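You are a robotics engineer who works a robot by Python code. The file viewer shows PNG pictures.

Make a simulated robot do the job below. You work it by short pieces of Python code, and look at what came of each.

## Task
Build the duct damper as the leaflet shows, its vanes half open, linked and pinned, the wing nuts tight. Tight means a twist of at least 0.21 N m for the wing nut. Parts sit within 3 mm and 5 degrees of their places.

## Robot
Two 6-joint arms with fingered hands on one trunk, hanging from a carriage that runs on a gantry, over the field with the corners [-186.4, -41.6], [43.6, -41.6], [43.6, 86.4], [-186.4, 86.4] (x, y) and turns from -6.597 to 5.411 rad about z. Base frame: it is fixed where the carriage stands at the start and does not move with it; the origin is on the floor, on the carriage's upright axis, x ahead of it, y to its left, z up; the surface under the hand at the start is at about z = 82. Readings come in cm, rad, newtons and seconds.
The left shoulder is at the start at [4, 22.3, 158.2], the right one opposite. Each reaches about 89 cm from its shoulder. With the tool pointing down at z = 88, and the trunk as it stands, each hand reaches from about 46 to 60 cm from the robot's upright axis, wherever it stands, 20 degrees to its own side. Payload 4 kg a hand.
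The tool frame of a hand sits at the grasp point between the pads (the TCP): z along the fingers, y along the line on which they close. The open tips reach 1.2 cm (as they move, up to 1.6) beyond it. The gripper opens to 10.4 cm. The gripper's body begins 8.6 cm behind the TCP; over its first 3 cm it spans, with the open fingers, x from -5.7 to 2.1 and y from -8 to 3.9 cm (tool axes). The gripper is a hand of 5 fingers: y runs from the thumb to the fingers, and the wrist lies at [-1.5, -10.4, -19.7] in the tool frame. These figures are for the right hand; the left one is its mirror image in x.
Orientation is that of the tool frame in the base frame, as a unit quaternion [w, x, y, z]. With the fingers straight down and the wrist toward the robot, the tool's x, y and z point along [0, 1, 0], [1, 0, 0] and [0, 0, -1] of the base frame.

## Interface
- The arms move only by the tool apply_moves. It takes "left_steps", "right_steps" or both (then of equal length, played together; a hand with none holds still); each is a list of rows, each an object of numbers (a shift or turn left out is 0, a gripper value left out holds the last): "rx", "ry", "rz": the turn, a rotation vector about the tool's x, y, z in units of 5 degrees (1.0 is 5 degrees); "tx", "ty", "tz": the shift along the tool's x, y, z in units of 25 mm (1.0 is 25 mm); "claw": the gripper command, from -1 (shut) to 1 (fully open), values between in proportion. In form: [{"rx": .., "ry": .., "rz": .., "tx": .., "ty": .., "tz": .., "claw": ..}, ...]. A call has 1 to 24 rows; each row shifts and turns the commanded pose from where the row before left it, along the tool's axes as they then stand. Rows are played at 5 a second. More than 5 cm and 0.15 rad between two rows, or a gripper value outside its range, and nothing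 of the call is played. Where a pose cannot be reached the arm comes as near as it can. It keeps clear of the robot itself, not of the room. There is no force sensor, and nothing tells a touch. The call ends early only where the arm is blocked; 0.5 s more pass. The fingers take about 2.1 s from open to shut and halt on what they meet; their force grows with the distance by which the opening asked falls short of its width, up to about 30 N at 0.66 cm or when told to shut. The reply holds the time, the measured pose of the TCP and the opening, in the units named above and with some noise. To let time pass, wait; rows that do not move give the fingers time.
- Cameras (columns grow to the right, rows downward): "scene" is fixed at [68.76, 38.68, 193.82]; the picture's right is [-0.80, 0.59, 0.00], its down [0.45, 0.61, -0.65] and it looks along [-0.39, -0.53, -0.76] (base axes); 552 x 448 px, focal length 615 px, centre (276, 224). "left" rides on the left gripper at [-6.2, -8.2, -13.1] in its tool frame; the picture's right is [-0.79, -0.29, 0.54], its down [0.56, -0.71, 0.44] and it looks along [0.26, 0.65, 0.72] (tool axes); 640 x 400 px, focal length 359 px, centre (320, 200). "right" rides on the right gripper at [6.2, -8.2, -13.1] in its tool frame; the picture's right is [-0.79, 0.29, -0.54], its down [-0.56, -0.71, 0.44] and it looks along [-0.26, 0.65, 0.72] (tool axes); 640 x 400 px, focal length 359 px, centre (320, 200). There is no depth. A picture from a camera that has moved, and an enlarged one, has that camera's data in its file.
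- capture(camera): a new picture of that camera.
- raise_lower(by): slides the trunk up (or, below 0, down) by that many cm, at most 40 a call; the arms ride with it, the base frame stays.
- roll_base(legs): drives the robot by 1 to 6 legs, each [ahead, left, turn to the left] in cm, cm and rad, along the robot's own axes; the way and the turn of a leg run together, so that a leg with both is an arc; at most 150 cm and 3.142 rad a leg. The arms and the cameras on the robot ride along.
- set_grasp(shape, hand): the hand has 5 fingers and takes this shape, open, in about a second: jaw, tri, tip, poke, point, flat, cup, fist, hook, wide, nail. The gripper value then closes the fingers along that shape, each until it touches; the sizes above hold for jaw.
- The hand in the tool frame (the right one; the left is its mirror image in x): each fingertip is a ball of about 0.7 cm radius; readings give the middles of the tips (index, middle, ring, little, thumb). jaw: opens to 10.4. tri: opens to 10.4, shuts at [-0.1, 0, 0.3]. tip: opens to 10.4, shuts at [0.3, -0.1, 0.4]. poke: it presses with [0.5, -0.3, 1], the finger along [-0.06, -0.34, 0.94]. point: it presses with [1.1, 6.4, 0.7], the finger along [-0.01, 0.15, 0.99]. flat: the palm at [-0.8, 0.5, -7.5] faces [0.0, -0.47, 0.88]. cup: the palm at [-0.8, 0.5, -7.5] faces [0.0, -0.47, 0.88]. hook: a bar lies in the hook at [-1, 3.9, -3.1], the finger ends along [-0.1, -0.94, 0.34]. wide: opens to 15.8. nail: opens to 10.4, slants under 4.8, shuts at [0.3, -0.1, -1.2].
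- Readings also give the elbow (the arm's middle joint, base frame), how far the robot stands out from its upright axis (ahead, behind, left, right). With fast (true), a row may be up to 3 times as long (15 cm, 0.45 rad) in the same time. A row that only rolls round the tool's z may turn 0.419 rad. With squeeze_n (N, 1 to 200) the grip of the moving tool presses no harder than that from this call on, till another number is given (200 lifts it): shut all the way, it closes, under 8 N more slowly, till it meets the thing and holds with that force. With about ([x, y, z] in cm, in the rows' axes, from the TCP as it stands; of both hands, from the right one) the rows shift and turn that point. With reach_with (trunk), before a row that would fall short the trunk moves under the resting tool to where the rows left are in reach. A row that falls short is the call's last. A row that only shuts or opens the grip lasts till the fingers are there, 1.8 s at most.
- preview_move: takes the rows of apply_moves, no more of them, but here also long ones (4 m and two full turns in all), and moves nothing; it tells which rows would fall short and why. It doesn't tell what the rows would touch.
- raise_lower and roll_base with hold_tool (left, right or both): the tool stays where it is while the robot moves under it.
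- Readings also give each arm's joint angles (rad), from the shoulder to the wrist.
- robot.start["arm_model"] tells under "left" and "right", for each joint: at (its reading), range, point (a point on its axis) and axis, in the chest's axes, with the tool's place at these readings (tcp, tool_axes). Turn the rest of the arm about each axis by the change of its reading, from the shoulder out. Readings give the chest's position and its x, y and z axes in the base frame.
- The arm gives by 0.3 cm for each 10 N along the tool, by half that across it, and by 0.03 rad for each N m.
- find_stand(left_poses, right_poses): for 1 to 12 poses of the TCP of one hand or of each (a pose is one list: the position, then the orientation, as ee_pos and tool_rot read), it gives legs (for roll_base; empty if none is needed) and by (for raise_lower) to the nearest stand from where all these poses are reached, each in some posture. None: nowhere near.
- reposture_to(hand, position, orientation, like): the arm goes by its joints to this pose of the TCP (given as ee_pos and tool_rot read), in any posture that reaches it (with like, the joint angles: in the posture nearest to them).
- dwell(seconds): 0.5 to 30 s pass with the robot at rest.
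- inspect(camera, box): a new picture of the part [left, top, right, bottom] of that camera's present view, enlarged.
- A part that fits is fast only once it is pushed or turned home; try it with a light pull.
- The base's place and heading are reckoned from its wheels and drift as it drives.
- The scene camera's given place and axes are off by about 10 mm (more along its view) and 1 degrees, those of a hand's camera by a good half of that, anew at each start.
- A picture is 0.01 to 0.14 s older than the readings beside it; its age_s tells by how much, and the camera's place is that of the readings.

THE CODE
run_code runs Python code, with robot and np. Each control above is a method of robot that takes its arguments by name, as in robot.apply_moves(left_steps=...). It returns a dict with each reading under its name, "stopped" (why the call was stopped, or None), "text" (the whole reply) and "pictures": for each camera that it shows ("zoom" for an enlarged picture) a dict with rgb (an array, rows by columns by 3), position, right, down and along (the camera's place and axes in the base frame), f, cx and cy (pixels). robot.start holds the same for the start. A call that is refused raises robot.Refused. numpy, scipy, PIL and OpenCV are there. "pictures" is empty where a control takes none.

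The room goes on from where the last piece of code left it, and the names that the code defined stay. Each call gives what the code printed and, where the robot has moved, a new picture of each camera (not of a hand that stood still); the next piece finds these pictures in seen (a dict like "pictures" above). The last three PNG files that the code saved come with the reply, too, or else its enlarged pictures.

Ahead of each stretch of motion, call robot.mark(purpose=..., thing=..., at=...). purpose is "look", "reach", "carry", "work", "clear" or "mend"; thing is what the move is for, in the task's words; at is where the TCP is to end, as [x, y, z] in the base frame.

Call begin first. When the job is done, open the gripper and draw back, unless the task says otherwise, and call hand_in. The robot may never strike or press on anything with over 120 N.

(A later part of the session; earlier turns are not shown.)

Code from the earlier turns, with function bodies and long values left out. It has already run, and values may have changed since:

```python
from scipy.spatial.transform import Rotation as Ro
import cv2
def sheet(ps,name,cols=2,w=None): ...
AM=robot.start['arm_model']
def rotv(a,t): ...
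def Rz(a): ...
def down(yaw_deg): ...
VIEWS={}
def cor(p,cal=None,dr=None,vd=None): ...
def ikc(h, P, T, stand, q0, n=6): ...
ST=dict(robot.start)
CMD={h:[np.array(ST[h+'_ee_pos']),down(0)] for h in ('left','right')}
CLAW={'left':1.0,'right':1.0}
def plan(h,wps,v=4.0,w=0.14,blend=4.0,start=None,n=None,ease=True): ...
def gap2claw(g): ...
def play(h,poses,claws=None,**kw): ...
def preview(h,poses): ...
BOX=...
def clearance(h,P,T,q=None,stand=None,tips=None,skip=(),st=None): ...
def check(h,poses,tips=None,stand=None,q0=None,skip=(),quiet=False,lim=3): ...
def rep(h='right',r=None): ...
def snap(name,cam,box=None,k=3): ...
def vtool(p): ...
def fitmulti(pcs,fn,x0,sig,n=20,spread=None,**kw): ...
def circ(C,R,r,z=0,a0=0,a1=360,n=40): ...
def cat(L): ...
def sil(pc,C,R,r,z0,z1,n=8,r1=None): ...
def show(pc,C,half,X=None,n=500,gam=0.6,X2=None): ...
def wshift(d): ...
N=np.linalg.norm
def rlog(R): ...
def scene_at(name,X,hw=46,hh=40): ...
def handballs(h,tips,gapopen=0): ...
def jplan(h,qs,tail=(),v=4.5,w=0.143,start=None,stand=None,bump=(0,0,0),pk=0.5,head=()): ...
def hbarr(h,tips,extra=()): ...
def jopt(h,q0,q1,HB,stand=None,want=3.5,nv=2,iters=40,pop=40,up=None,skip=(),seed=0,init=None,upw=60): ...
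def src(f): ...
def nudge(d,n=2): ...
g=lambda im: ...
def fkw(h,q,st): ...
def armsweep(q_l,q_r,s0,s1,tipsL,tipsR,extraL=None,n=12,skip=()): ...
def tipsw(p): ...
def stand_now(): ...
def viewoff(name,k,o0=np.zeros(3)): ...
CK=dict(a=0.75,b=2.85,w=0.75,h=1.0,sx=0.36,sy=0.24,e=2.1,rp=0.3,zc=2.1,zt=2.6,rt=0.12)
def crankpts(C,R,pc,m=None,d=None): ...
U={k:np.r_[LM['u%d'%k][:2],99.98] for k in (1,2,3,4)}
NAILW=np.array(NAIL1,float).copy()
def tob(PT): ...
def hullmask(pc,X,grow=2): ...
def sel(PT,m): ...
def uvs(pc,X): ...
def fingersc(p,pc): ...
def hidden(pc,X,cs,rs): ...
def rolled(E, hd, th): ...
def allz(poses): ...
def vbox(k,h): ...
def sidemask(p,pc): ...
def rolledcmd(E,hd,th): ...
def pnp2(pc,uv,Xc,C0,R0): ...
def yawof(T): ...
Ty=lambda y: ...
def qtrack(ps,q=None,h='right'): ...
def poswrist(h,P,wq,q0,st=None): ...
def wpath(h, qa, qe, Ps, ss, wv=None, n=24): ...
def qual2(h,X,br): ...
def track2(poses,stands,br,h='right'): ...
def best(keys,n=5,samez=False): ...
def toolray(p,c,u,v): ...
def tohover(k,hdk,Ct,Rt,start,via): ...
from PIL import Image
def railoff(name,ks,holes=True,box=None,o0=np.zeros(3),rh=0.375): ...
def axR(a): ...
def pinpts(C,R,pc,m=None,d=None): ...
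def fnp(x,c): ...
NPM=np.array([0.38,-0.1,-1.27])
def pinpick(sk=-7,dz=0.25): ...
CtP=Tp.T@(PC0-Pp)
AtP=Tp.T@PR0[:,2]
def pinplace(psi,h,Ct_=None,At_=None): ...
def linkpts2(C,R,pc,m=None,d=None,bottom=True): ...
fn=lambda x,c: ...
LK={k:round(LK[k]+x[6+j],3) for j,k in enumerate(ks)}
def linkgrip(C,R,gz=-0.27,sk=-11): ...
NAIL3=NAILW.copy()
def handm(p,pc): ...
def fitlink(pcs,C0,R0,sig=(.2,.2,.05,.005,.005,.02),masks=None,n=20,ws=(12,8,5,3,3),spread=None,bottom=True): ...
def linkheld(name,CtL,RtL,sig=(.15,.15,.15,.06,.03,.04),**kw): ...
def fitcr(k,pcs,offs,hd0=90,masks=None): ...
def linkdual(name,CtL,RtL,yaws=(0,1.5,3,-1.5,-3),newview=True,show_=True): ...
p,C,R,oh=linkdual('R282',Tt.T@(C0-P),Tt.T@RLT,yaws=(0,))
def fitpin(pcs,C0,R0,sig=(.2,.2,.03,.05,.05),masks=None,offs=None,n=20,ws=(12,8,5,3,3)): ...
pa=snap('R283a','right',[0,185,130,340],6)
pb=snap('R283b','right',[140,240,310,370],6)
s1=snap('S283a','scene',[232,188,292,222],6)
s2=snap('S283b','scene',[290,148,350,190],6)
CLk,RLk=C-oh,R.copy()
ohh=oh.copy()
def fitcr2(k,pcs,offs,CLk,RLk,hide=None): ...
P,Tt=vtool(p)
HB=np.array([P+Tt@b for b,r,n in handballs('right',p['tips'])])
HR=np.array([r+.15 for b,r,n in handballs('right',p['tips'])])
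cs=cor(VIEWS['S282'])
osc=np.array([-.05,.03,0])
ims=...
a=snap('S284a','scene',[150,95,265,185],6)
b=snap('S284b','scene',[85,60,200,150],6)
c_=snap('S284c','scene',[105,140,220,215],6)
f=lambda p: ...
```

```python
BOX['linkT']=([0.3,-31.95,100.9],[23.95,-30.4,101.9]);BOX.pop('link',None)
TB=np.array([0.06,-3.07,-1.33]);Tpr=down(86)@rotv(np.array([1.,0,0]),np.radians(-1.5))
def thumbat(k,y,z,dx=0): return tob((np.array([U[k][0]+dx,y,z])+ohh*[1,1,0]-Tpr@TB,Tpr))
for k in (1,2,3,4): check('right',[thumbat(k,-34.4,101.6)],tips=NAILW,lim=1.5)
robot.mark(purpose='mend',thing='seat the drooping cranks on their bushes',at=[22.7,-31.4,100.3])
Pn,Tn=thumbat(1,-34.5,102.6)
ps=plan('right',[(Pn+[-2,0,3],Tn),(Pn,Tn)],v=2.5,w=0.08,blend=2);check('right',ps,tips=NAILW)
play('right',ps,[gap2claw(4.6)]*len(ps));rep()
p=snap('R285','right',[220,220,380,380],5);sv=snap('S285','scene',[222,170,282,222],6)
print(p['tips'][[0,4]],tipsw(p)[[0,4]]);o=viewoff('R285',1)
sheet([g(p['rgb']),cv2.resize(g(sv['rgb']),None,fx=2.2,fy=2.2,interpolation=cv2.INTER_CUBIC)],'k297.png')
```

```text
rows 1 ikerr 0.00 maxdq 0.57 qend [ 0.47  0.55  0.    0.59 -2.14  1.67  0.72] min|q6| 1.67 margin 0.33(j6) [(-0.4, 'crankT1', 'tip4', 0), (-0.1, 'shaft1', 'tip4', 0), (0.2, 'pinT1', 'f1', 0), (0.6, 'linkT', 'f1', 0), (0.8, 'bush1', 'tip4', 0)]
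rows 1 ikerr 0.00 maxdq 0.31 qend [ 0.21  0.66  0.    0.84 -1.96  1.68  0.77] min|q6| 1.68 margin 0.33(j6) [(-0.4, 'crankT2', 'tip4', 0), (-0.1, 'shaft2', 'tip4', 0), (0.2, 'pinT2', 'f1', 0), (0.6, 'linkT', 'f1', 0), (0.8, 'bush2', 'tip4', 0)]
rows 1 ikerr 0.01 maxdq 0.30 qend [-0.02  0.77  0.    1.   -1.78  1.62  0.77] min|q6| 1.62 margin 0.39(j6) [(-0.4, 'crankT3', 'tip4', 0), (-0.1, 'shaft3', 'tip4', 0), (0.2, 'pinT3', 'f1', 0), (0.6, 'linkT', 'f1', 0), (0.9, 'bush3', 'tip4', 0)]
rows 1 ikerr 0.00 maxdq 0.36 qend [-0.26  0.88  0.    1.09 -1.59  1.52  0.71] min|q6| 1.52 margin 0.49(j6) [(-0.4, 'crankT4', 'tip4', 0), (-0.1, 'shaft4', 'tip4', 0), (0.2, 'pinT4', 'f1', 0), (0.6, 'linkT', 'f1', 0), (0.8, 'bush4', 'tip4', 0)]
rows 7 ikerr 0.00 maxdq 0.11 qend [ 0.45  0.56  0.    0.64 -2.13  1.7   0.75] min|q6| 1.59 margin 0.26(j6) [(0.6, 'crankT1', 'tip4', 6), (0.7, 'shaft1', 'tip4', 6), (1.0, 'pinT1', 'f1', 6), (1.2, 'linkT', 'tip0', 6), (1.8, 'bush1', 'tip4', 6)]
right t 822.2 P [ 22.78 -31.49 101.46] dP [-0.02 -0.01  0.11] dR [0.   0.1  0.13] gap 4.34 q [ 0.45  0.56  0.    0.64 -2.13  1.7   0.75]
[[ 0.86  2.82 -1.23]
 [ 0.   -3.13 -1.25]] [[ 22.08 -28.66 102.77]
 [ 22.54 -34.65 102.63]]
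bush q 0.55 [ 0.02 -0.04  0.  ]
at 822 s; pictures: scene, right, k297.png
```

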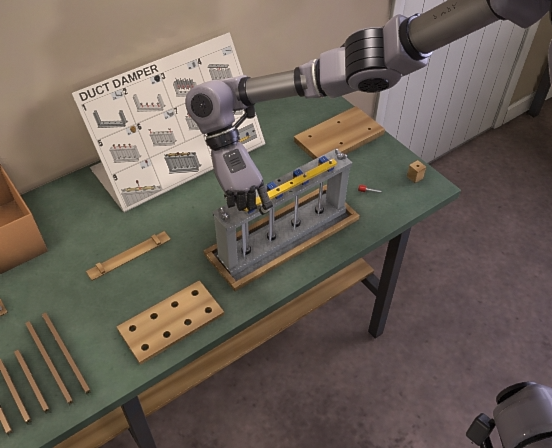

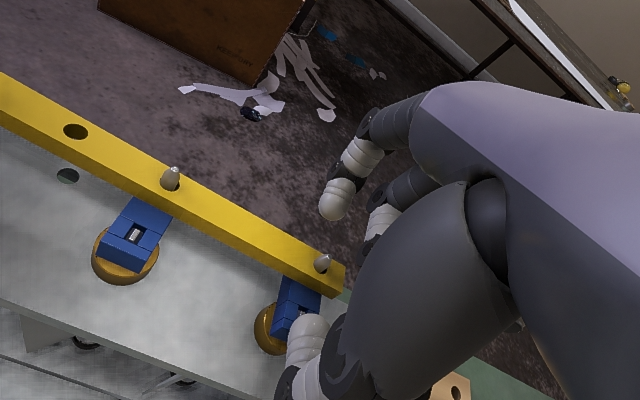

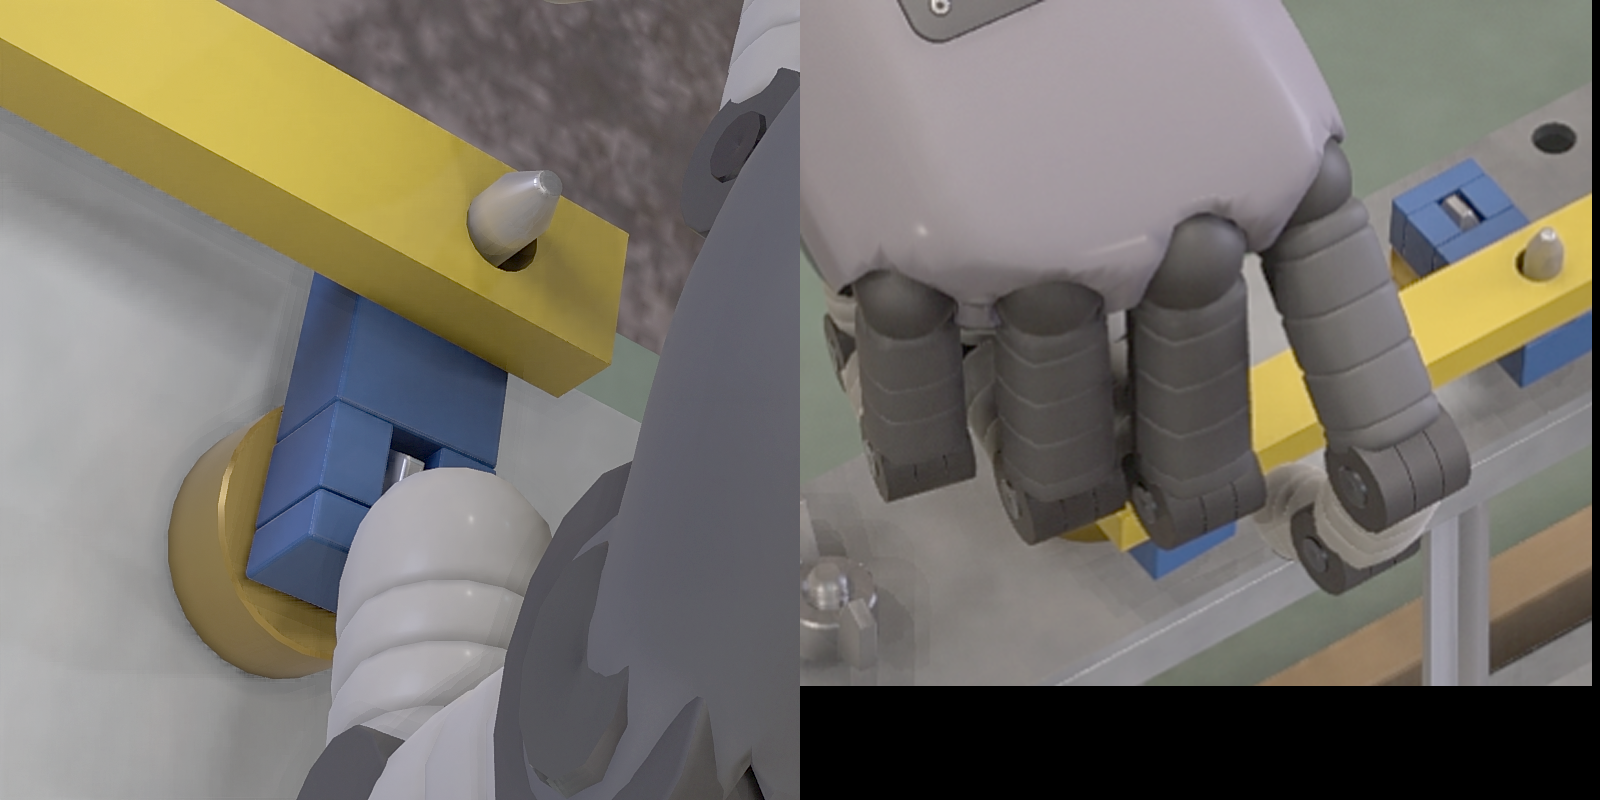

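```python
def crankview(name,k,box=[220,220,380,380],newview=True,o=None):
    p=snap(name,'right',box,5) if newview else VIEWS[name];pc=cor(p);cs_,rs_=fingersc(p,pc)
    if o is None: o,_=railoff(name,(k,),holes=False)
    o=o*[1,1,0];C0=U[k]+[0,0,.05];R0=Rz(np.pi/2)@rotv(np.array([0,1.,0]),np.radians(3));d=R0.T@(pc['position']-C0);pose=lambda x:(C0+x[:3],R0@Ro.from_rotvec(x[3:6]).as_matrix())
    def pts(x):
        C,R=pose(x);C=C+o;Pn=C+R[:,0]*CK['e'];return crankpts(C,R,pc,d=d),cat(sil(pc,Pn,R,CK['rp'],1.95,CK['zc'],5)+sil(pc,Pn,R,CK['rp'],CK['zc'],CK['zt'],4,CK['rt'])+[circ(Pn,R,CK['rt']*.8,CK['zt'],0,n=10)])
    a,b_=pts(np.zeros(6));bx=[CLk+o+RLk@[(U[k][0]-12.11)+s*4,t*LK['hw'],z] for s in(-1,1) for t in(-1,1) for z in(0,-LK['th'])]
    m=np.r_[~hullmask(pc,bx,8)(uvs(pc,a[0]))&((a[0]-C0-o)@R0[:,2]<1.2),np.ones(len(b_[0]),bool)]&~hidden(pc,np.r_[a[0],b_[0]],cs_,rs_)
    fn=lambda x,c:sel(cat(pts(x)),m);S=[.08,.08,.08,.025,.06,.05]
    x,q,sd=fitmulti([pc],fn,np.zeros(6),S,n=40,spread=np.array(S)*.6,gmin=0.006,ws=(10,6,3,3));C,R=pose(x);e=np.degrees(rlog(Rz(-np.pi/2)@R))
    print('crank',k,'q %.2f'%q,'d',C-U[k],'roll/pitch/yaw',e.round(1),'total %.1f'%N(e),'sd',np.degrees(sd[3:]).round(1),'tip',C+R@[CK['e'],0,CK['zt']],'thumb',tipsw(p)[4]-o)
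    return p,show(pc,C+R@[.6,0,1]+o,2.8,fn(x,pc)[0],600)
_,im0=crankview('R285',1,newview=False)
P0,T0=CMD['right'];play('right',[(P0+wshift([0.08,0.1,z]),T0) for z in (-0.45,-0.75,-0.95,-1.05)]);rep()
p,im=crankview('R286',1);print(p['tips'][[0,4]]);sheet([im0,im],'k298.png')
```

```text
railoff q 1.00 [-0.01 -0.08  0.11] [0.04 0.04 0.12]
crank 1 q 0.53 d [0.02 0.05 0.1 ] roll/pitch/yaw [-1.2  6.1  0.3] total 6.2 sd [0.4 0.6 0.3] tip [ 22.57 -31.   102.5 ] thumb [ 22.55 -34.57 102.63]
right t 823.2 P [ 22.8  -31.49 100.61] dP [-0.08 -0.11  0.31] dR [-0.09  0.07  0.14] gap 4.36 q [ 0.47  0.56  0.    0.59 -2.15  1.68  0.73]
railoff q 0.96 [-0.14 -0.08  0.07] [0.04 0.04 0.12]
crank 1 q 0.82 d [ 0.01 -0.01  0.13] roll/pitch/yaw [0.5 2.7 1.2] total 3.1 sd [0.3 0.8 0.4] tip [ 22.6  -31.2  102.66] thumb [ 22.67 -34.47 102.  ]
[[ 0.86  2.82 -1.23]
 [ 0.04 -3.03 -1.46]]
at 823 s; pictures: scene, right, k298.png
```

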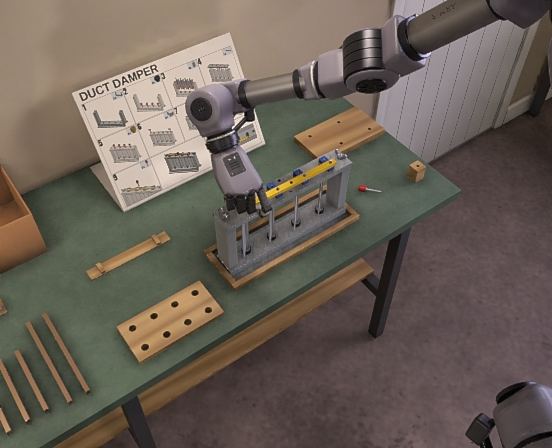

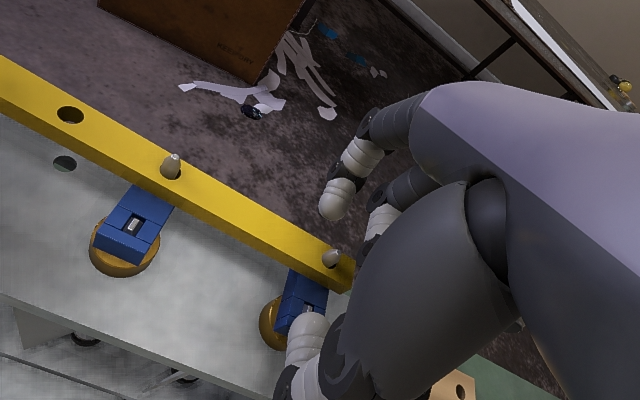

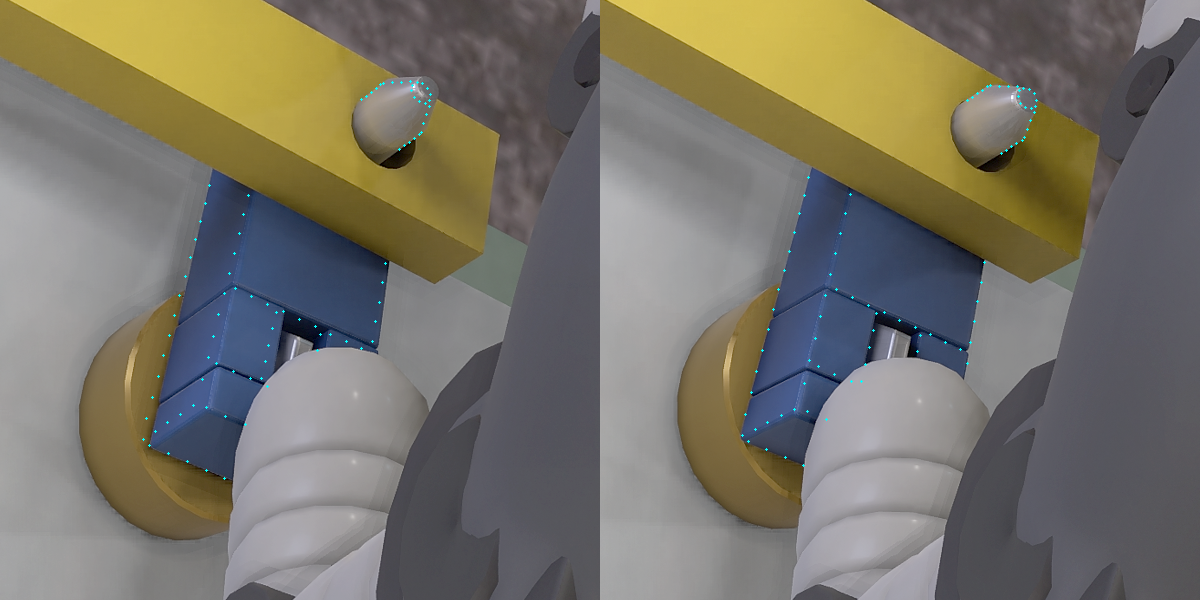

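```python
P0,T0=CMD['right'];play('right',[(P0+wshift([0,y,z]),T0) for y,z in ((0.06,0.12),(0.2,0.17),(0.28,0.2),(0.28,0.2),(0.28,0.6),(0.2,1.3))]);rep()
p,im=crankview('R287',1);print(p['tips'][[0,4]]);sheet([im],'k299.png')
```

```text
right t 824.8 P [ 22.88 -31.17 101.67] dP [0.   0.01 0.07] dR [ 0.01 -0.01  0.08] gap 4.72 q [ 0.44  0.56  0.    0.67 -2.12  1.71  0.77]
railoff q 1.00 [-0.02 -0.05  0.08] [0.04 0.03 0.12]
crank 1 q 0.72 d [0.05 0.03 0.14] roll/pitch/yaw [-0.3  6.6  1.8] total 6.8 sd [0.3 0.5 0.3] tip [ 22.57 -31.01 102.52] thumb [ 22.67 -34.37 102.79]
[[ 0.86  2.82 -1.23]
 [-0.02 -3.22 -1.21]]
at 825 s; pictures: scene, right, k299.png
```

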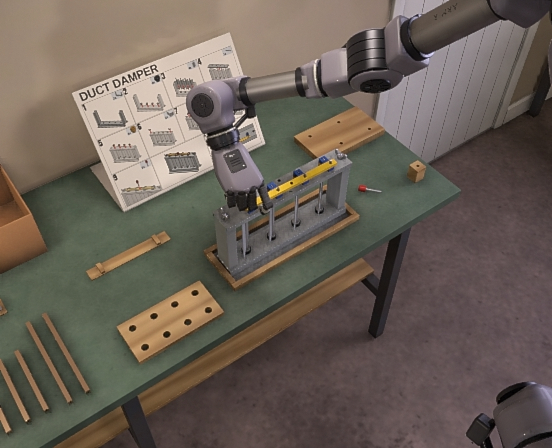

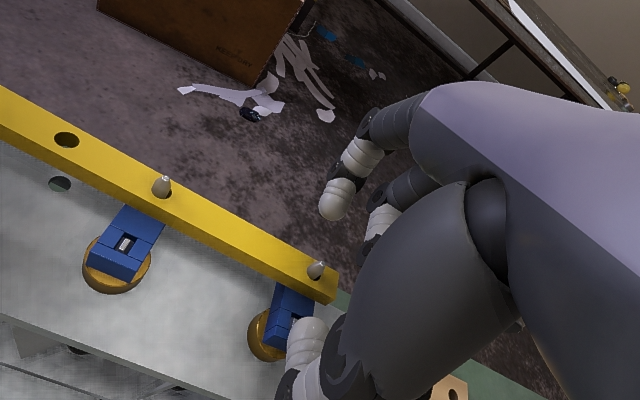

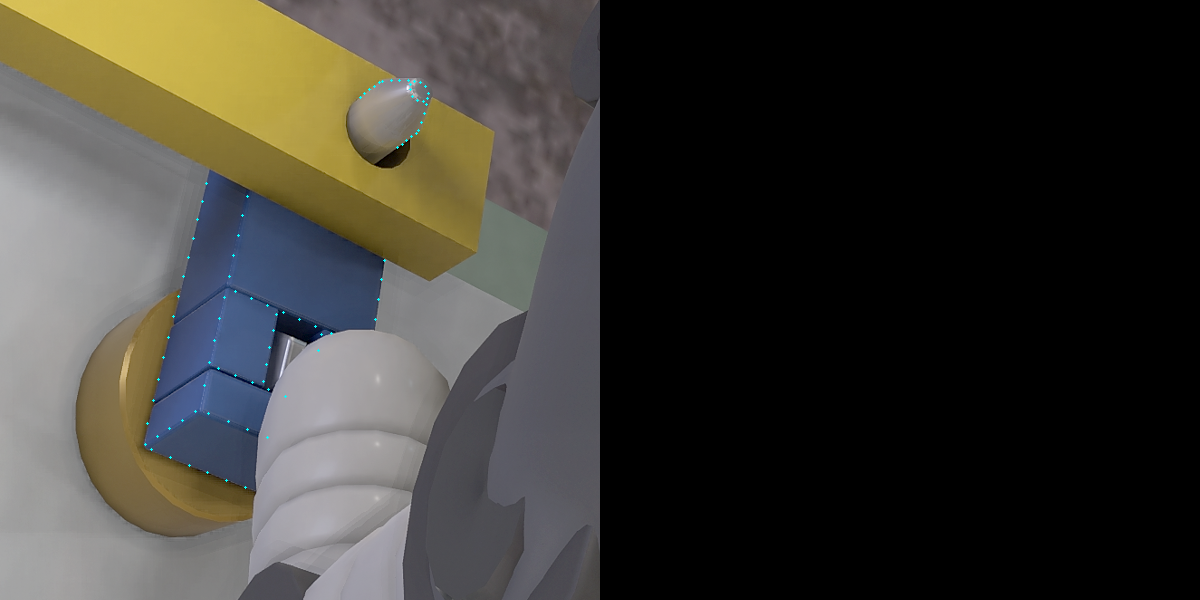

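```python
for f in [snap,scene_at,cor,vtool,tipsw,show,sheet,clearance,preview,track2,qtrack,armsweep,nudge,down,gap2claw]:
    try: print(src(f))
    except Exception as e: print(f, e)
print(CtP,AtP,NPM)
rep()
print(stand_now())
r=robot.capture(camera='scene');Image.fromarray(r['pictures']['scene']['rgb']).resize((1104,896),Image.LANCZOS).save('k300.png')
```

```text
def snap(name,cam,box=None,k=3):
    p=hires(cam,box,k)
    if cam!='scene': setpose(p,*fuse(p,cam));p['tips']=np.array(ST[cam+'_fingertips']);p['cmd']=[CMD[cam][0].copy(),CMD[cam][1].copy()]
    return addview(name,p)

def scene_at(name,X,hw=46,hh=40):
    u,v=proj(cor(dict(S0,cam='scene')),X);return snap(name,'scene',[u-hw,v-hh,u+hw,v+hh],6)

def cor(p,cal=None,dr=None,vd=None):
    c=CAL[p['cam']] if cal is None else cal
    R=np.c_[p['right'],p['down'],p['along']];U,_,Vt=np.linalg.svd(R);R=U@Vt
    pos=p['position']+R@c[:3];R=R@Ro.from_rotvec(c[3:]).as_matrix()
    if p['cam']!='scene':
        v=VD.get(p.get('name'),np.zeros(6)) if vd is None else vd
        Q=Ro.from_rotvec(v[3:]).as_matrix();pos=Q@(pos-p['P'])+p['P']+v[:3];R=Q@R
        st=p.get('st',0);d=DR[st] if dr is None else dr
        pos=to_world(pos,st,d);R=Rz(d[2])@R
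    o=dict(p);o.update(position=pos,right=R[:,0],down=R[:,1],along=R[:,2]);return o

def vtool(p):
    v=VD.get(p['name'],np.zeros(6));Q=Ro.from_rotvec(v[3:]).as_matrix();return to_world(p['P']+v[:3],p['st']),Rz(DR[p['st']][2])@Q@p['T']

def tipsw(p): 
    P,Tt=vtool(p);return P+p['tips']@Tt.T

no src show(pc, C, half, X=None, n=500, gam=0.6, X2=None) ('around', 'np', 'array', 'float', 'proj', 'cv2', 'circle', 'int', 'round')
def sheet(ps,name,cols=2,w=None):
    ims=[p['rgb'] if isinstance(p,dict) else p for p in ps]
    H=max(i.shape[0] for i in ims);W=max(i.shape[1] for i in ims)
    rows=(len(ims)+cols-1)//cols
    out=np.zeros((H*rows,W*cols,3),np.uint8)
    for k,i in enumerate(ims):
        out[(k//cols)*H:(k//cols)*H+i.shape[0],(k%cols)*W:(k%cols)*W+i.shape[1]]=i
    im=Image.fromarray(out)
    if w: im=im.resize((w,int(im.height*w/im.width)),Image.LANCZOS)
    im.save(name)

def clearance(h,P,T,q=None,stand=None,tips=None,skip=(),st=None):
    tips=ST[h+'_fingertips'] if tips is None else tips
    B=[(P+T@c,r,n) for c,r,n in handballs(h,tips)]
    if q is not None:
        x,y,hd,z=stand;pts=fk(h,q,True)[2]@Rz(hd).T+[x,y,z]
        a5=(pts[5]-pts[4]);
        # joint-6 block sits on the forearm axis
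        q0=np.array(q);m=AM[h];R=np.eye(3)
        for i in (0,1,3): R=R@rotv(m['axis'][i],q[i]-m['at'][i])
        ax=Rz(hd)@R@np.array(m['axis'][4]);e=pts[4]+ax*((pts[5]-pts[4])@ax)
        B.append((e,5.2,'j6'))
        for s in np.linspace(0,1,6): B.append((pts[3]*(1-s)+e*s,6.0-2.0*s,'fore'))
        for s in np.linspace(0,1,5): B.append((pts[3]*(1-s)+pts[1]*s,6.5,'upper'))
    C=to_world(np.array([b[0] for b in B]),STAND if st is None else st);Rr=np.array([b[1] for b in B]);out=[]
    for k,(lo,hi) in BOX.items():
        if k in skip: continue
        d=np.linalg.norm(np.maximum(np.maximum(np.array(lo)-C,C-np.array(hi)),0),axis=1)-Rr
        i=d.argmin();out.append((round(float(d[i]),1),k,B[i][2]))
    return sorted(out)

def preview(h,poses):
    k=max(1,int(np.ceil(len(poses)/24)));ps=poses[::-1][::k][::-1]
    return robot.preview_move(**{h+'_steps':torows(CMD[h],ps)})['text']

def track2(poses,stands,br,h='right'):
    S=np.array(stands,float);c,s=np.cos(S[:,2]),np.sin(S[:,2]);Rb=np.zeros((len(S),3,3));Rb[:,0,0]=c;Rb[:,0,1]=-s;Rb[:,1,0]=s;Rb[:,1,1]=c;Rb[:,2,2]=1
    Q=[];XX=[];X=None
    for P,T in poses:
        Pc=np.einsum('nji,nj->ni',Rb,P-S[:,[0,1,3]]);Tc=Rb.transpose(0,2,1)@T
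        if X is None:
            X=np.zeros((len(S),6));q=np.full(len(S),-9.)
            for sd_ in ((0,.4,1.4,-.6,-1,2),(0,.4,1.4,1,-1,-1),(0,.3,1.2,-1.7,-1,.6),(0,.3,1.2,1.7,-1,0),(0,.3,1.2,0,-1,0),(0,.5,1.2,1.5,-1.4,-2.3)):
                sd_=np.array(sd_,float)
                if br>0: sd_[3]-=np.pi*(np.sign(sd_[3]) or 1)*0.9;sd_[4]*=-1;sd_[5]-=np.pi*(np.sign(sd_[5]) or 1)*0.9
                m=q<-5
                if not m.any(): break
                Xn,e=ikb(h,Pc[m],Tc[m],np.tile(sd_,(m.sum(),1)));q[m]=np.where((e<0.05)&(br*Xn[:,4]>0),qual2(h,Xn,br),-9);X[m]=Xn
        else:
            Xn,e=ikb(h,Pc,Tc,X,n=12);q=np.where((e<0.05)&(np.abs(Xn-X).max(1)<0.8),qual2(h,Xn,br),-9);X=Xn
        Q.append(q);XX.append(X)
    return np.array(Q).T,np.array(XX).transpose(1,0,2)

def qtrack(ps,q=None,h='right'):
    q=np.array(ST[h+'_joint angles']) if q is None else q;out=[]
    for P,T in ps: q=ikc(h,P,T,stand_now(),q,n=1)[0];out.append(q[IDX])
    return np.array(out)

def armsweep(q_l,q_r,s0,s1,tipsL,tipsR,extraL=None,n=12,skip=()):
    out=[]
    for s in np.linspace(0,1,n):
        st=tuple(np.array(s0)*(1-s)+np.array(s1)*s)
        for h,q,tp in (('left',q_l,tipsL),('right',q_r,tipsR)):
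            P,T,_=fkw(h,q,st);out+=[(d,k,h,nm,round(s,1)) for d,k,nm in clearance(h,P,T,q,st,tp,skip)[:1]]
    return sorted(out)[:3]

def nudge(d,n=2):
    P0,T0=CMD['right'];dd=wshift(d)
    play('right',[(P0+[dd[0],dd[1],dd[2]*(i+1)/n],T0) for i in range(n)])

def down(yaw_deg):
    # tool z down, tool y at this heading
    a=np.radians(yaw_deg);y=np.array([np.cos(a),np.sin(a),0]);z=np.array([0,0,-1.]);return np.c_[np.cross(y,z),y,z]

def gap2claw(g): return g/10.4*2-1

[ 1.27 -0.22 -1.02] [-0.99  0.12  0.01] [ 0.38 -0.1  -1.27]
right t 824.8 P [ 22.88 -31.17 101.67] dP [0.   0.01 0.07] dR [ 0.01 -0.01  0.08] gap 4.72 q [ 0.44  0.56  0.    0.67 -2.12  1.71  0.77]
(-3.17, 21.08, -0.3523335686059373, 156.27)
at 825 s; pictures: k300.png
```

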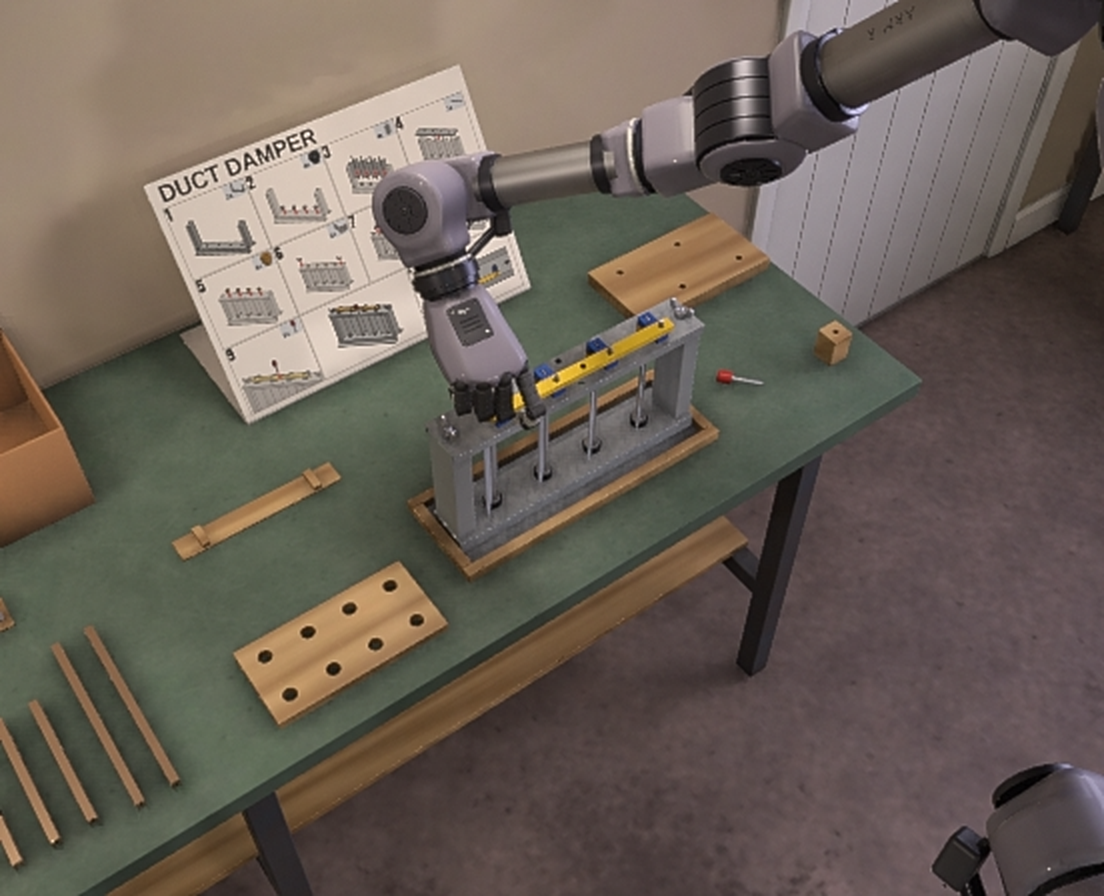

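```python
im=robot.start['pictures']['scene']['rgb'];Image.fromarray(im).resize((1104,896),Image.LANCZOS).save('k301.png')
PK=pinpick();print(PK[0],yawof(PK[1]))
for psi in (-70,-80,-90,-100):
    P,T=pinplace(psi,0.9);print(psi,P,T.round(2).tolist())
print({k:np.round(v,1).tolist() for k,v in BOX.items()})
print(ST.keys())
print(AM['right']['range'])
```

```text
[-12.47 -34.11  81.8 ] 32.99999999999999
-70 [ 12.52 -32.25 104.06] [[0.12, 0.93, 0.34], [0.04, 0.34, -0.94], [-0.99, 0.12, 0.01]]
-80 [ 12.35 -32.3  104.06] [[0.12, 0.98, 0.17], [0.02, 0.17, -0.98], [-0.99, 0.12, 0.01]]
-90 [ 12.17 -32.33 104.06] [[0.12, 0.99, 0.0], [-0.01, 0.0, -1.0], [-0.99, 0.12, 0.01]]
-100 [ 11.99 -32.32 104.06] [[0.12, 0.98, -0.17], [-0.03, -0.17, -0.98], [-0.99, 0.12, 0.01]]
{'postR': [[26.4, -35.6, 84.0], [28.7, -31.1, 98.6]], 'postL': [[-4.4, -35.6, 84.0], [-2.1, -31.1, 98.6]], 'studR': [[27.2, -33.7, 98.1], [27.8, -33.1, 100.2]], 'studL': [[-3.6, -33.7, 98.1], [-3.0, -33.1, 100.2]], 'rail': [[-4.6, -36.3, 82.0], [28.9, -30.5, 84.2]], 'table': [[-32.0, -83.0, 78.0], [230.0, -18.3, 82.0]], 'wall': [[-200.0, -100.0, 0.0], [200.0, -83.7, 250.0]], 'pinblock': [[-29.0, -31.5, 82.0], [-25.5, -28.0, 87.0]], 'vane1': [[20.6, -36.5, 85.1], [24.6, -30.3, 97.5]], 'shaft1': [[22.2, -33.9, 85.1], [23.0, -33.1, 101.3]], 'block': [[-32.0, -58.5, 82.0], [-9.9, -46.3, 84.0]], 'vane2': [[13.6, -36.5, 85.1], [17.6, -30.3, 97.5]], 'shaft2': [[15.2, -33.8, 85.1], [16.0, -33.0, 101.3]], 'leaf0': [[-3.6, -82.0, 82.0], [38.9, -62.7, 83.6]], 'leaf1': [[-3.6, -82.0, 82.0], [38.9, -63.5, 85.2]], 'leaf2': [[-3.6, -82.0, 82.0], [38.9, -64.4, 86.8]], 'leaf3': [[-3.6, -82.0, 82.0], [38.9, -65.2, 88.4]], 'leaf4': [[-3.6, -82.0, 82.0], [38.9, -66.1, 90.0]], 'leaf5': [[-3.6, -82.0, 82.0], [38.9, -66.9, 91.6]], 'leaf6':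 [[-3.6, -82.0, 82.0], [38.9, -67.8, 93.2]], 'leaf7': [[-3.6, -82.0, 82.0], [38.9, -68.6, 94.8]], 'leaf8': [[-3.6, -82.0, 82.0], [38.9, -69.5, 96.4]], 'leaf9': [[-3.6, -82.0, 82.0], [38.9, -70.3, 98.0]], 'leaf10': [[-3.6, -82.0, 82.0], [38.9, -71.2, 99.6]], 'leaf11': [[-3.6, -82.0, 82.0], [38.9, -72.0, 101.2]], 'leaf12': [[-3.6, -82.0, 82.0], [38.9, -72.9, 102.8]], 'leaf13': [[-3.6, -82.0, 82.0], [38.9, -73.7, 104.4]], 'leaf14': [[-3.6, -82.0, 82.0], [38.9, -74.6, 106.0]], 'leaf15': [[-3.6, -82.0, 82.0], [38.9, -75.4, 107.6]], 'leaf16': [[-3.6, -82.0, 82.0], [38.9, -76.3, 109.2]], 'leaf17': [[-3.6, -82.0, 82.0], [38.9, -77.1, 110.8]], 'nest': [[-5.9, -39.8, 82.0], [30.2, -27.0, 83.4]], 'vane3': [[6.6, -36.5, 85.1], [10.6, -30.3, 97.5]], 'shaft3': [[8.3, -33.8, 85.1], [9.1, -33.0, 101.3]], 'vane4': [[-0.4, -36.5, 85.1], [3.6, -30.3, 97.5]], 'shaft4': [[1.2, -33.8, 85.1], [2.0, -33.0, 101.3]], 'toprail': [[-4.5, -36.2, 97.6], [28.8, -30.6, 98.9]], 'rack': [[35.0, -33.5, 82.0], [55.2, -23.3, 83.2]], 'bush2': [[14.5, -34.5, 98.9], [16.7, -32.3, 100.0]], 'bush3': [[7.5, -34.5, 98.9], [9.7, -32.3, 99.9]], 'bush1': [[21.5, -34.5, 98.9], [23.7, -32.3, 100.0]], 'legA': [[-31.5, -34.0, 0.0], [-27.3, -29.0, 80.0]], 'legB': [[56.5, -34.0, 0.0], [61.5, -28.8, 80.0]], 'shelf': [[-32.0, -80.0, 25.7], [230.0, -39.0, 28.0]], 'apron': [[-32.0, -80.0, 73.0], [230.0, -28.5, 80.0]], 'floor': [[-300, -100, -10], [200, 300, 0]], 'kit': [[88, -83, 82], [200, -19, 110]], 'carton': [[58.3, -83.0, 82.0], [95.0, -61.5, 96.0]], 'sticks': [[64.5, -46.5, 82.0], [86.0, -22.5, 83.4]], 'cross': [[56.5, -80.0, 21.0], [61.5, -29.0, 26.0]], 'crossA': [[-31.5, -80.0, 21.0], [-27.3, -29.0, 26.0]], 'crate': [[-70, 80, 0], [-20, 170, 75]], 'crate2': [[-20, 94, 0], [18, 170, 75]], 'bush4': [[0.5, -34.5, 98.9], [2.7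, -32.3, 100.0]], 'redpin': [[-16.2, -35.4, 82.0], [-11.3, -30.0, 83.6]], 'nutL': [[-4.1, -35.0, 98.9], [-2.4, -31.7, 100.8]], 'nutR': [[26.7, -35.1, 98.9], [28.4, -31.7, 100.8]], 'crankT3': [[7.8, -34.2, 99.9], [9.4, -30.6, 101.2]], 'pinT3': [[8.3, -31.6, 101.0], [9.0, -31.0, 102.7]], 'crankT4': [[0.8, -34.2, 99.9], [2.4, -30.6, 101.2]], 'pinT4': [[1.3, -31.6, 101.0], [2.0, -31.0, 102.7]], 'crankT2': [[14.8, -34.2, 99.9], [16.4, -30.6, 101.2]], 'pinT2': [[15.3, -31.6, 101.0], [16.0, -31.0, 102.7]], 'crankT1': [[21.8, -34.2, 99.9], [23.4, -30.6, 101.2]], 'pinT1': [[22.3, -31.6, 101.0], [23.0, -31.0, 102.7]], 'linkT': [[0.3, -32.0, 100.9], [24.0, -30.4, 101.9]]}
dict_keys(['stopped', 'text', 'clock', 'left_ee_pos', 'left_tool_rot', 'left_finger_gap', 'left_shape', 'left_fingertips', 'left_joint angles', 'left_elbow', 'right_ee_pos', 'right_tool_rot', 'right_finger_gap', 'right_shape', 'right_fingertips', 'right_joint angles', 'right_elbow', 'trunk travel left (down, up)', 'robot x, y, heading', 'stands out', 'chest position', 'chest axes', 'pictures', 'arm_model', "right joints allow a turn about the tool's z of", "left joints allow a turn about the tool's z of", 'cut short'])
[[-1.15192, 2.96706], [-0.40143, 2.56563], [0.0, 0.0], [0.03491, 2.51327], [-2.86234, 2.86234], [-2.00713, 2.00713], [-3.00197, 3.00197]]
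at 825 s; pictures: k301.png
```

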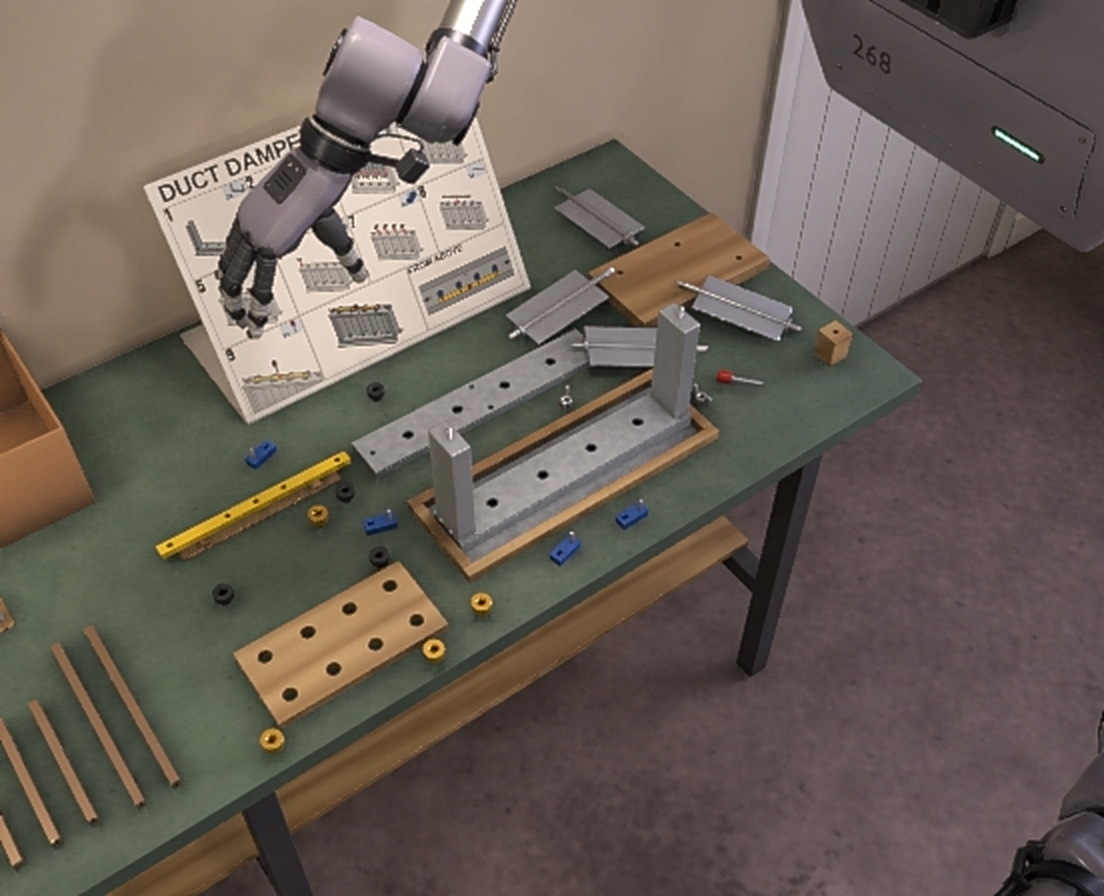

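```python
st=stand_now();qn=np.array(ST['right_joint angles'])
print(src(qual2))
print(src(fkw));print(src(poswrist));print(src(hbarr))
hs=[140,142,144,146,148,150,152,156]
stands=[(st[0],st[1],st[2],z) for z in hs]
Pk=tob(pinpick())
for br in (1,-1):
    Q,X=track2([(Pk[0]+[0,0,8],Pk[1]),(Pk[0]+[0,0,4],Pk[1]),Pk],stands,br)
    print('pick br',br)
    for z,q,x in zip(hs,Q,X): print(z,q.round(2),x[-1].round(2))
for psi in (-70,-85,-100):
  for br in (1,-1):
    Q,X=track2([tob(pinplace(psi,5)),tob(pinplace(psi,0.9))],stands,br)
    print('place',psi,'br',br)
    for z,q,x in zip(hs,Q,X): print(z,q.round(2),x[-1].round(2))
```

```text
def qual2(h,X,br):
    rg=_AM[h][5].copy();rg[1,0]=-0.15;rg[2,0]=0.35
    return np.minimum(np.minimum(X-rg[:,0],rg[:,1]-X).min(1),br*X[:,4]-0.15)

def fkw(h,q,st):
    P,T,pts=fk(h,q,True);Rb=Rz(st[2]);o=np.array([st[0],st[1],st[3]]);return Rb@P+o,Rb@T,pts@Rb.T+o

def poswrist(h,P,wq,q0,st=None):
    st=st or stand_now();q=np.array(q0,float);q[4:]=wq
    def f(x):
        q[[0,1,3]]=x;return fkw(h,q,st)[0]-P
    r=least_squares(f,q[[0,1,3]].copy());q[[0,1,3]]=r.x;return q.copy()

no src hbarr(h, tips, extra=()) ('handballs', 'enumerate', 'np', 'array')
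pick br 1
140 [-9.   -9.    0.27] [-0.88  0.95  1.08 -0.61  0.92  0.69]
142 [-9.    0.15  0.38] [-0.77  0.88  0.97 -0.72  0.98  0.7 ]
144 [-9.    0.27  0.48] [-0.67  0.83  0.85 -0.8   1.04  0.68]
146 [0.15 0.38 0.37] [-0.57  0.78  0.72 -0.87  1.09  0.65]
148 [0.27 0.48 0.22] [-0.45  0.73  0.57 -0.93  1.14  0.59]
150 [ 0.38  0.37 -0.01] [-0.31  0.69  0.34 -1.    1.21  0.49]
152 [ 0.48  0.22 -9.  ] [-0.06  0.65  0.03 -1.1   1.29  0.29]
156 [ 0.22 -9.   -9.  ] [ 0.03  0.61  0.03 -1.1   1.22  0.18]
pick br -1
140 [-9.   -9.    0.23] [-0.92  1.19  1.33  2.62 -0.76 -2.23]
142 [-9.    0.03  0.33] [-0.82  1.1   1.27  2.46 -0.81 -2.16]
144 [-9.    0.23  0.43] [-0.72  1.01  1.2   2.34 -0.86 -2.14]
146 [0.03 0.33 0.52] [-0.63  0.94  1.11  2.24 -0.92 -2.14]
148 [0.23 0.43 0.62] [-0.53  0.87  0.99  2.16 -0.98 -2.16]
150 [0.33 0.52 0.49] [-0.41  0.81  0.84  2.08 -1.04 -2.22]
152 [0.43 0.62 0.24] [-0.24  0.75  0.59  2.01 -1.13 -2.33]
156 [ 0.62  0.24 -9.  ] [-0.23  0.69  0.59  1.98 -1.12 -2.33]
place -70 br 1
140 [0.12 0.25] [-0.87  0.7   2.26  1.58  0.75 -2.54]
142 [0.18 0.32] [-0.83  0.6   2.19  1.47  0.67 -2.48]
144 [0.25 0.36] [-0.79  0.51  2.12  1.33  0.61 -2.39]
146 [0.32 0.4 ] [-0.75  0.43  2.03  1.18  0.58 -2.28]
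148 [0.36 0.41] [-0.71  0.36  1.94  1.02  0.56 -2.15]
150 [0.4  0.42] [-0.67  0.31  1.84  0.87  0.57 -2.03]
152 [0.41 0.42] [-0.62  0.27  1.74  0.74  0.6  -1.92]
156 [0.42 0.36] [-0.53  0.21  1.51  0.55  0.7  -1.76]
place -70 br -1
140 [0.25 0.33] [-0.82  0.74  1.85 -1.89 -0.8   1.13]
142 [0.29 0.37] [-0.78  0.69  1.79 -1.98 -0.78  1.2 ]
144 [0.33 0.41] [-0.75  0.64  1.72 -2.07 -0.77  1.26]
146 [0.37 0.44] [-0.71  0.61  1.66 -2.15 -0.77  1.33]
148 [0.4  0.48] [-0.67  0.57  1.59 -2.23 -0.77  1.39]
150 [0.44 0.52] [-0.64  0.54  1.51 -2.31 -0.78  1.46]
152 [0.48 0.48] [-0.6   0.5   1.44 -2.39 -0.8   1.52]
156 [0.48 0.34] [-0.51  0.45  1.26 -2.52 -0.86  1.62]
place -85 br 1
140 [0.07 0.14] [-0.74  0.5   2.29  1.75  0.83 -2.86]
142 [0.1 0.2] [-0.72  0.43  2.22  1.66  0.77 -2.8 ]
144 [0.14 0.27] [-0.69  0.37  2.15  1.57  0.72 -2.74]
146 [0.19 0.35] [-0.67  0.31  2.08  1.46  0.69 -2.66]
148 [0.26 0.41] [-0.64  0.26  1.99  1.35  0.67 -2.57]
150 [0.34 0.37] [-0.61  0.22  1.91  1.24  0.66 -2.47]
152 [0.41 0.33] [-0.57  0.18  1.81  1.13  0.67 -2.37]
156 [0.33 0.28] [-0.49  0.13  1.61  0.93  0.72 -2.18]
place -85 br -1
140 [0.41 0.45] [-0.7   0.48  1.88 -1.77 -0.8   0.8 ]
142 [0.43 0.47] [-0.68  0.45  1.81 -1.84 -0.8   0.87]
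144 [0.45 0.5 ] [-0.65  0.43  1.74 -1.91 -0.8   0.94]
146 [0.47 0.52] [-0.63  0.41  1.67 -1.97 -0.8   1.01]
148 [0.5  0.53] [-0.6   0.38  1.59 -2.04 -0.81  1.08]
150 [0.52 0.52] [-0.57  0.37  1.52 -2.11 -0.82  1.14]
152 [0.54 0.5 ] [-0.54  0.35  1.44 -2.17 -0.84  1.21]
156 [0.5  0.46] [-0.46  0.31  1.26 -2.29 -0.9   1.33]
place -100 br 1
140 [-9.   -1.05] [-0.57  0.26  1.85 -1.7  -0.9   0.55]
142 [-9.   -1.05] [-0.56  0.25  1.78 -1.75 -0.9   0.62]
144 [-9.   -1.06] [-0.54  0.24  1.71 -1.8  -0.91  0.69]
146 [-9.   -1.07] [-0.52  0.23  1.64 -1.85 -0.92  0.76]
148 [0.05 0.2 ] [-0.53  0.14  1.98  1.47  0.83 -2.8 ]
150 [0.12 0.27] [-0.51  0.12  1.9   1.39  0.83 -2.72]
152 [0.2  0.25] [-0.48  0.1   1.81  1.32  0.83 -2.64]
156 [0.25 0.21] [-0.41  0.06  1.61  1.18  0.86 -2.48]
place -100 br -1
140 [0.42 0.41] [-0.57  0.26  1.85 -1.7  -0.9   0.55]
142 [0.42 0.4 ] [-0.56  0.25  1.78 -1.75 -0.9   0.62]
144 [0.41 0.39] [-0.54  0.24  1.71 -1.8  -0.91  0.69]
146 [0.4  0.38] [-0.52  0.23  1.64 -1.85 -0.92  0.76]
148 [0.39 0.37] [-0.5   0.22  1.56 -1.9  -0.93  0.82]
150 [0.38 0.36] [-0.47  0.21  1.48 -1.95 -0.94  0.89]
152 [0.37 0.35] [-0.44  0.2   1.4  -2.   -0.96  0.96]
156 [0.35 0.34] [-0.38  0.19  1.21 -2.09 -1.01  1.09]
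at 825 s; pictures: none, as the robot has not moved
```

```python
for n_ in ('NAIL1','NAIL3','NAILH','NAILW'): print(n_,np.round(globals()[n_],2).tolist())
print(np.round(ST['right_fingertips'],2).tolist(),CLAW)
DZ=11.5
st=stand_now();st2=(st[0],st[1],st[2],st[3]-DZ)
Pk=tob(pinpick());Ph=(Pk[0]+[0,0,4+DZ],Pk[1])
qh,e,_=ikc('right',Ph[0],Ph[1],st,np.array([-0.85,0.9,0,1.0,-0.7,1.0,0.68]));print(qh,e)
P0,T0=CMD['right'];Pl=(P0+[0,0.3,4.0],T0);qa,e,_=ikc('right',Pl[0],Pl[1],st,qn);print(qa,e)
HB=hbarr('right',NAILW)
res=jopt('right',qa,qh,HB,want=3.0,skip=('redpin',))
print(res)
```

```text
NAIL1 [[0.69, 1.21, -1.31], [-0.97, -0.3, -5.79], [-2.7, -0.48, -6.54], [-4.29, -0.82, -7.05], [0.0, -0.52, -1.41]]
NAIL3 [[0.72, 1.95, -1.17], [-0.97, -0.3, -5.79], [-2.7, -0.48, -6.54], [-4.29, -0.82, -7.05], [0.05, -2.1, -1.3]]
NAILH [[0.75, 2.3, -1.15], [-0.97, -0.3, -5.79], [-2.7, -0.48, -6.54], [-4.29, -0.82, -7.05], [0.05, -2.4, -1.3]]
NAILW [[0.75, 2.9, -1.15], [-0.97, -0.3, -5.79], [-2.7, -0.48, -6.54], [-4.29, -0.82, -7.05], [0.05, -3.0, -1.3]]
[[0.86, 2.82, -1.23], [-1.08, -0.47, -4.79], [-2.7, -0.7, -5.6], [-4.14, -0.99, -6.17], [-0.02, -3.22, -1.21]] {'left': -0.34615384615384615, 'right': -0.11538461538461553}
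[-0.84  0.92  0.    1.04 -0.65  0.95  0.7 ] 0.0026765500317791156
[ 0.38  0.6   0.    0.86 -2.05  1.78  0.9 ] 1.9017850372073398e-05
jopt cost 13.4 min slack -0.0 path [[23.0, -31.0, 106.0], [18.0, -33.0, 106.0], [11.0, -34.0, 106.0], [4.0, -35.0, 105.0], [-3.0, -36.0, 104.0], [-8.0, -36.0, 103.0], [-11.0, -35.0, 100.0]]
[[ 0.38  0.6   0.    0.86 -2.05  1.78  0.9 ]
 [ 0.35  0.63  0.    0.86 -2.    1.78  0.9 ]
 [ 0.32  0.66  0.    0.87 -1.96  1.77  0.91]
 [ 0.29  0.69  0.    0.88 -1.91  1.76  0.91]
 [ 0.25  0.72  0.    0.89 -1.86  1.75  0.92]
 [ 0.21  0.74  0.    0.9  -1.8   1.74  0.92]
 [ 0.17  0.77  0.    0.91 -1.75  1.72  0.92]
 [ 0.12  0.8   0.    0.91 -1.68  1.7   0.91]
 [ 0.06  0.83  0.    0.92 -1.61  1.68  0.91]
 [-0.    0.86  0.    0.93 -1.54  1.65  0.9 ]
 [-0.08  0.89  0.    0.94 -1.46  1.61  0.88]
 [-0.15  0.92  0.    0.95 -1.37  1.57  0.87]
 [-0.23  0.95  0.    0.96 -1.28  1.53  0.85]
 [-0.32  0.98  0.    0.98 -1.19  1.48  0.83]
 [-0.4   1.    0.    0.99 -1.1   1.43  0.81]
 [-0.48  1.03  0.    1.   -1.01  1.38  0.78]
 [-0.55  1.04  0.    1.   -0.93  1.34  0.76]
 [-0.62  1.06  0.    1.01 -0.86  1.29  0.75]
 [-0.68  1.06  0.    1.02 -0.8   1.24  0.73]
 [-0.73  1.06  0.    1.02 -0.75  1.2   0.72]
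 [-0.76  1.06  0.    1.03 -0.72  1.16  0.71]
 [-0.79  1.05  0.    1.03 -0.69  1.13  0.7 ]
 [-0.81  1.04  0.    1.03 -0.67  1.09  0.7 ]
 [-0.82  1.02  0.    1.04 -0.66  1.06  0.7 ]
 [-0.83  1.    0.    1.04 -0.65  1.03  0.7 ]
 [-0.84  0.97  0.    1.04 -0.65  1.    0.7 ]
 [-0.84  0.95  0.    1.04 -0.65  0.98  0.7 ]
 [-0.84  0.92  0.    1.04 -0.65  0.95  0.7 ]]
at 825 s; pictures: none, as the robot has not moved
```

```python
ps=jplan('right',list(res),head=[(P0+[0,0.1,2.0],T0),Pl],v=4.5,w=0.14)
check('right',ps,NAILW,skip=('redpin',));
for p in ps: print(p[0].round(1),round(yawof(p[1]),0),round(np.degrees(np.arccos(-p[1][2,2])),0))
print(preview('right',ps))
print(armsweep(np.array(ST['left_joint angles']),qh,st,st2,ST['left_fingertips'],NAIL3))
print(ST['trunk travel left (down, up)'])
```

```text
rows 12 ikerr 0.00 maxdq 0.20 qend [-0.84  0.92  0.    1.04 -0.65  0.95  0.7 ] min|q6| 0.95 margin 0.24(j6) [(2.7, 'pinT1', 'tip4', 0), (2.9, 'nutL', 'f3', 11)]
[ 22.9 -31.  103.9] 86.0 2.0
[ 20.4 -31.9 105.6] 83.0 3.0
[ 16.5 -33.1 105.7] 80.0 5.0
[ 12.4 -34.  105.7] 76.0 7.0
[  8.4 -34.5 105.4] 72.0 8.0
[  4.3 -34.8 105.1] 67.0 10.0
[  0.2 -35.3 104.8] 61.0 10.0
[ -3.8 -35.9 104.2] 54.0 9.0
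[ -7.3 -36.3 102.9] 47.0 7.0
[-10.2 -35.8 100.7] 40.0 4.0
[-11.8 -34.7  98.4] 35.0 3.0
[-12.4 -34.   97.3] 33.0 2.0
every row is in reach
right fingertips at the last pose, as now bent (base frame): [[-10.6, -31.8, 98.7], [-12.4, -35.2, 102.1], [-11.8, -36.8, 102.9], [-11.2, -38.3, 103.5], [-15.2, -35.9, 98.5]]
[(2.1, 'toprail', 'right', 'f3', np.float64(0.2)), (2.1, 'toprail', 'right', 'f3', np.float64(0.3)), (2.1, 'toprail', 'right', 'f3', np.float64(0.4))]
[-73.6, 6.4]
at 825 s; pictures: scene
```

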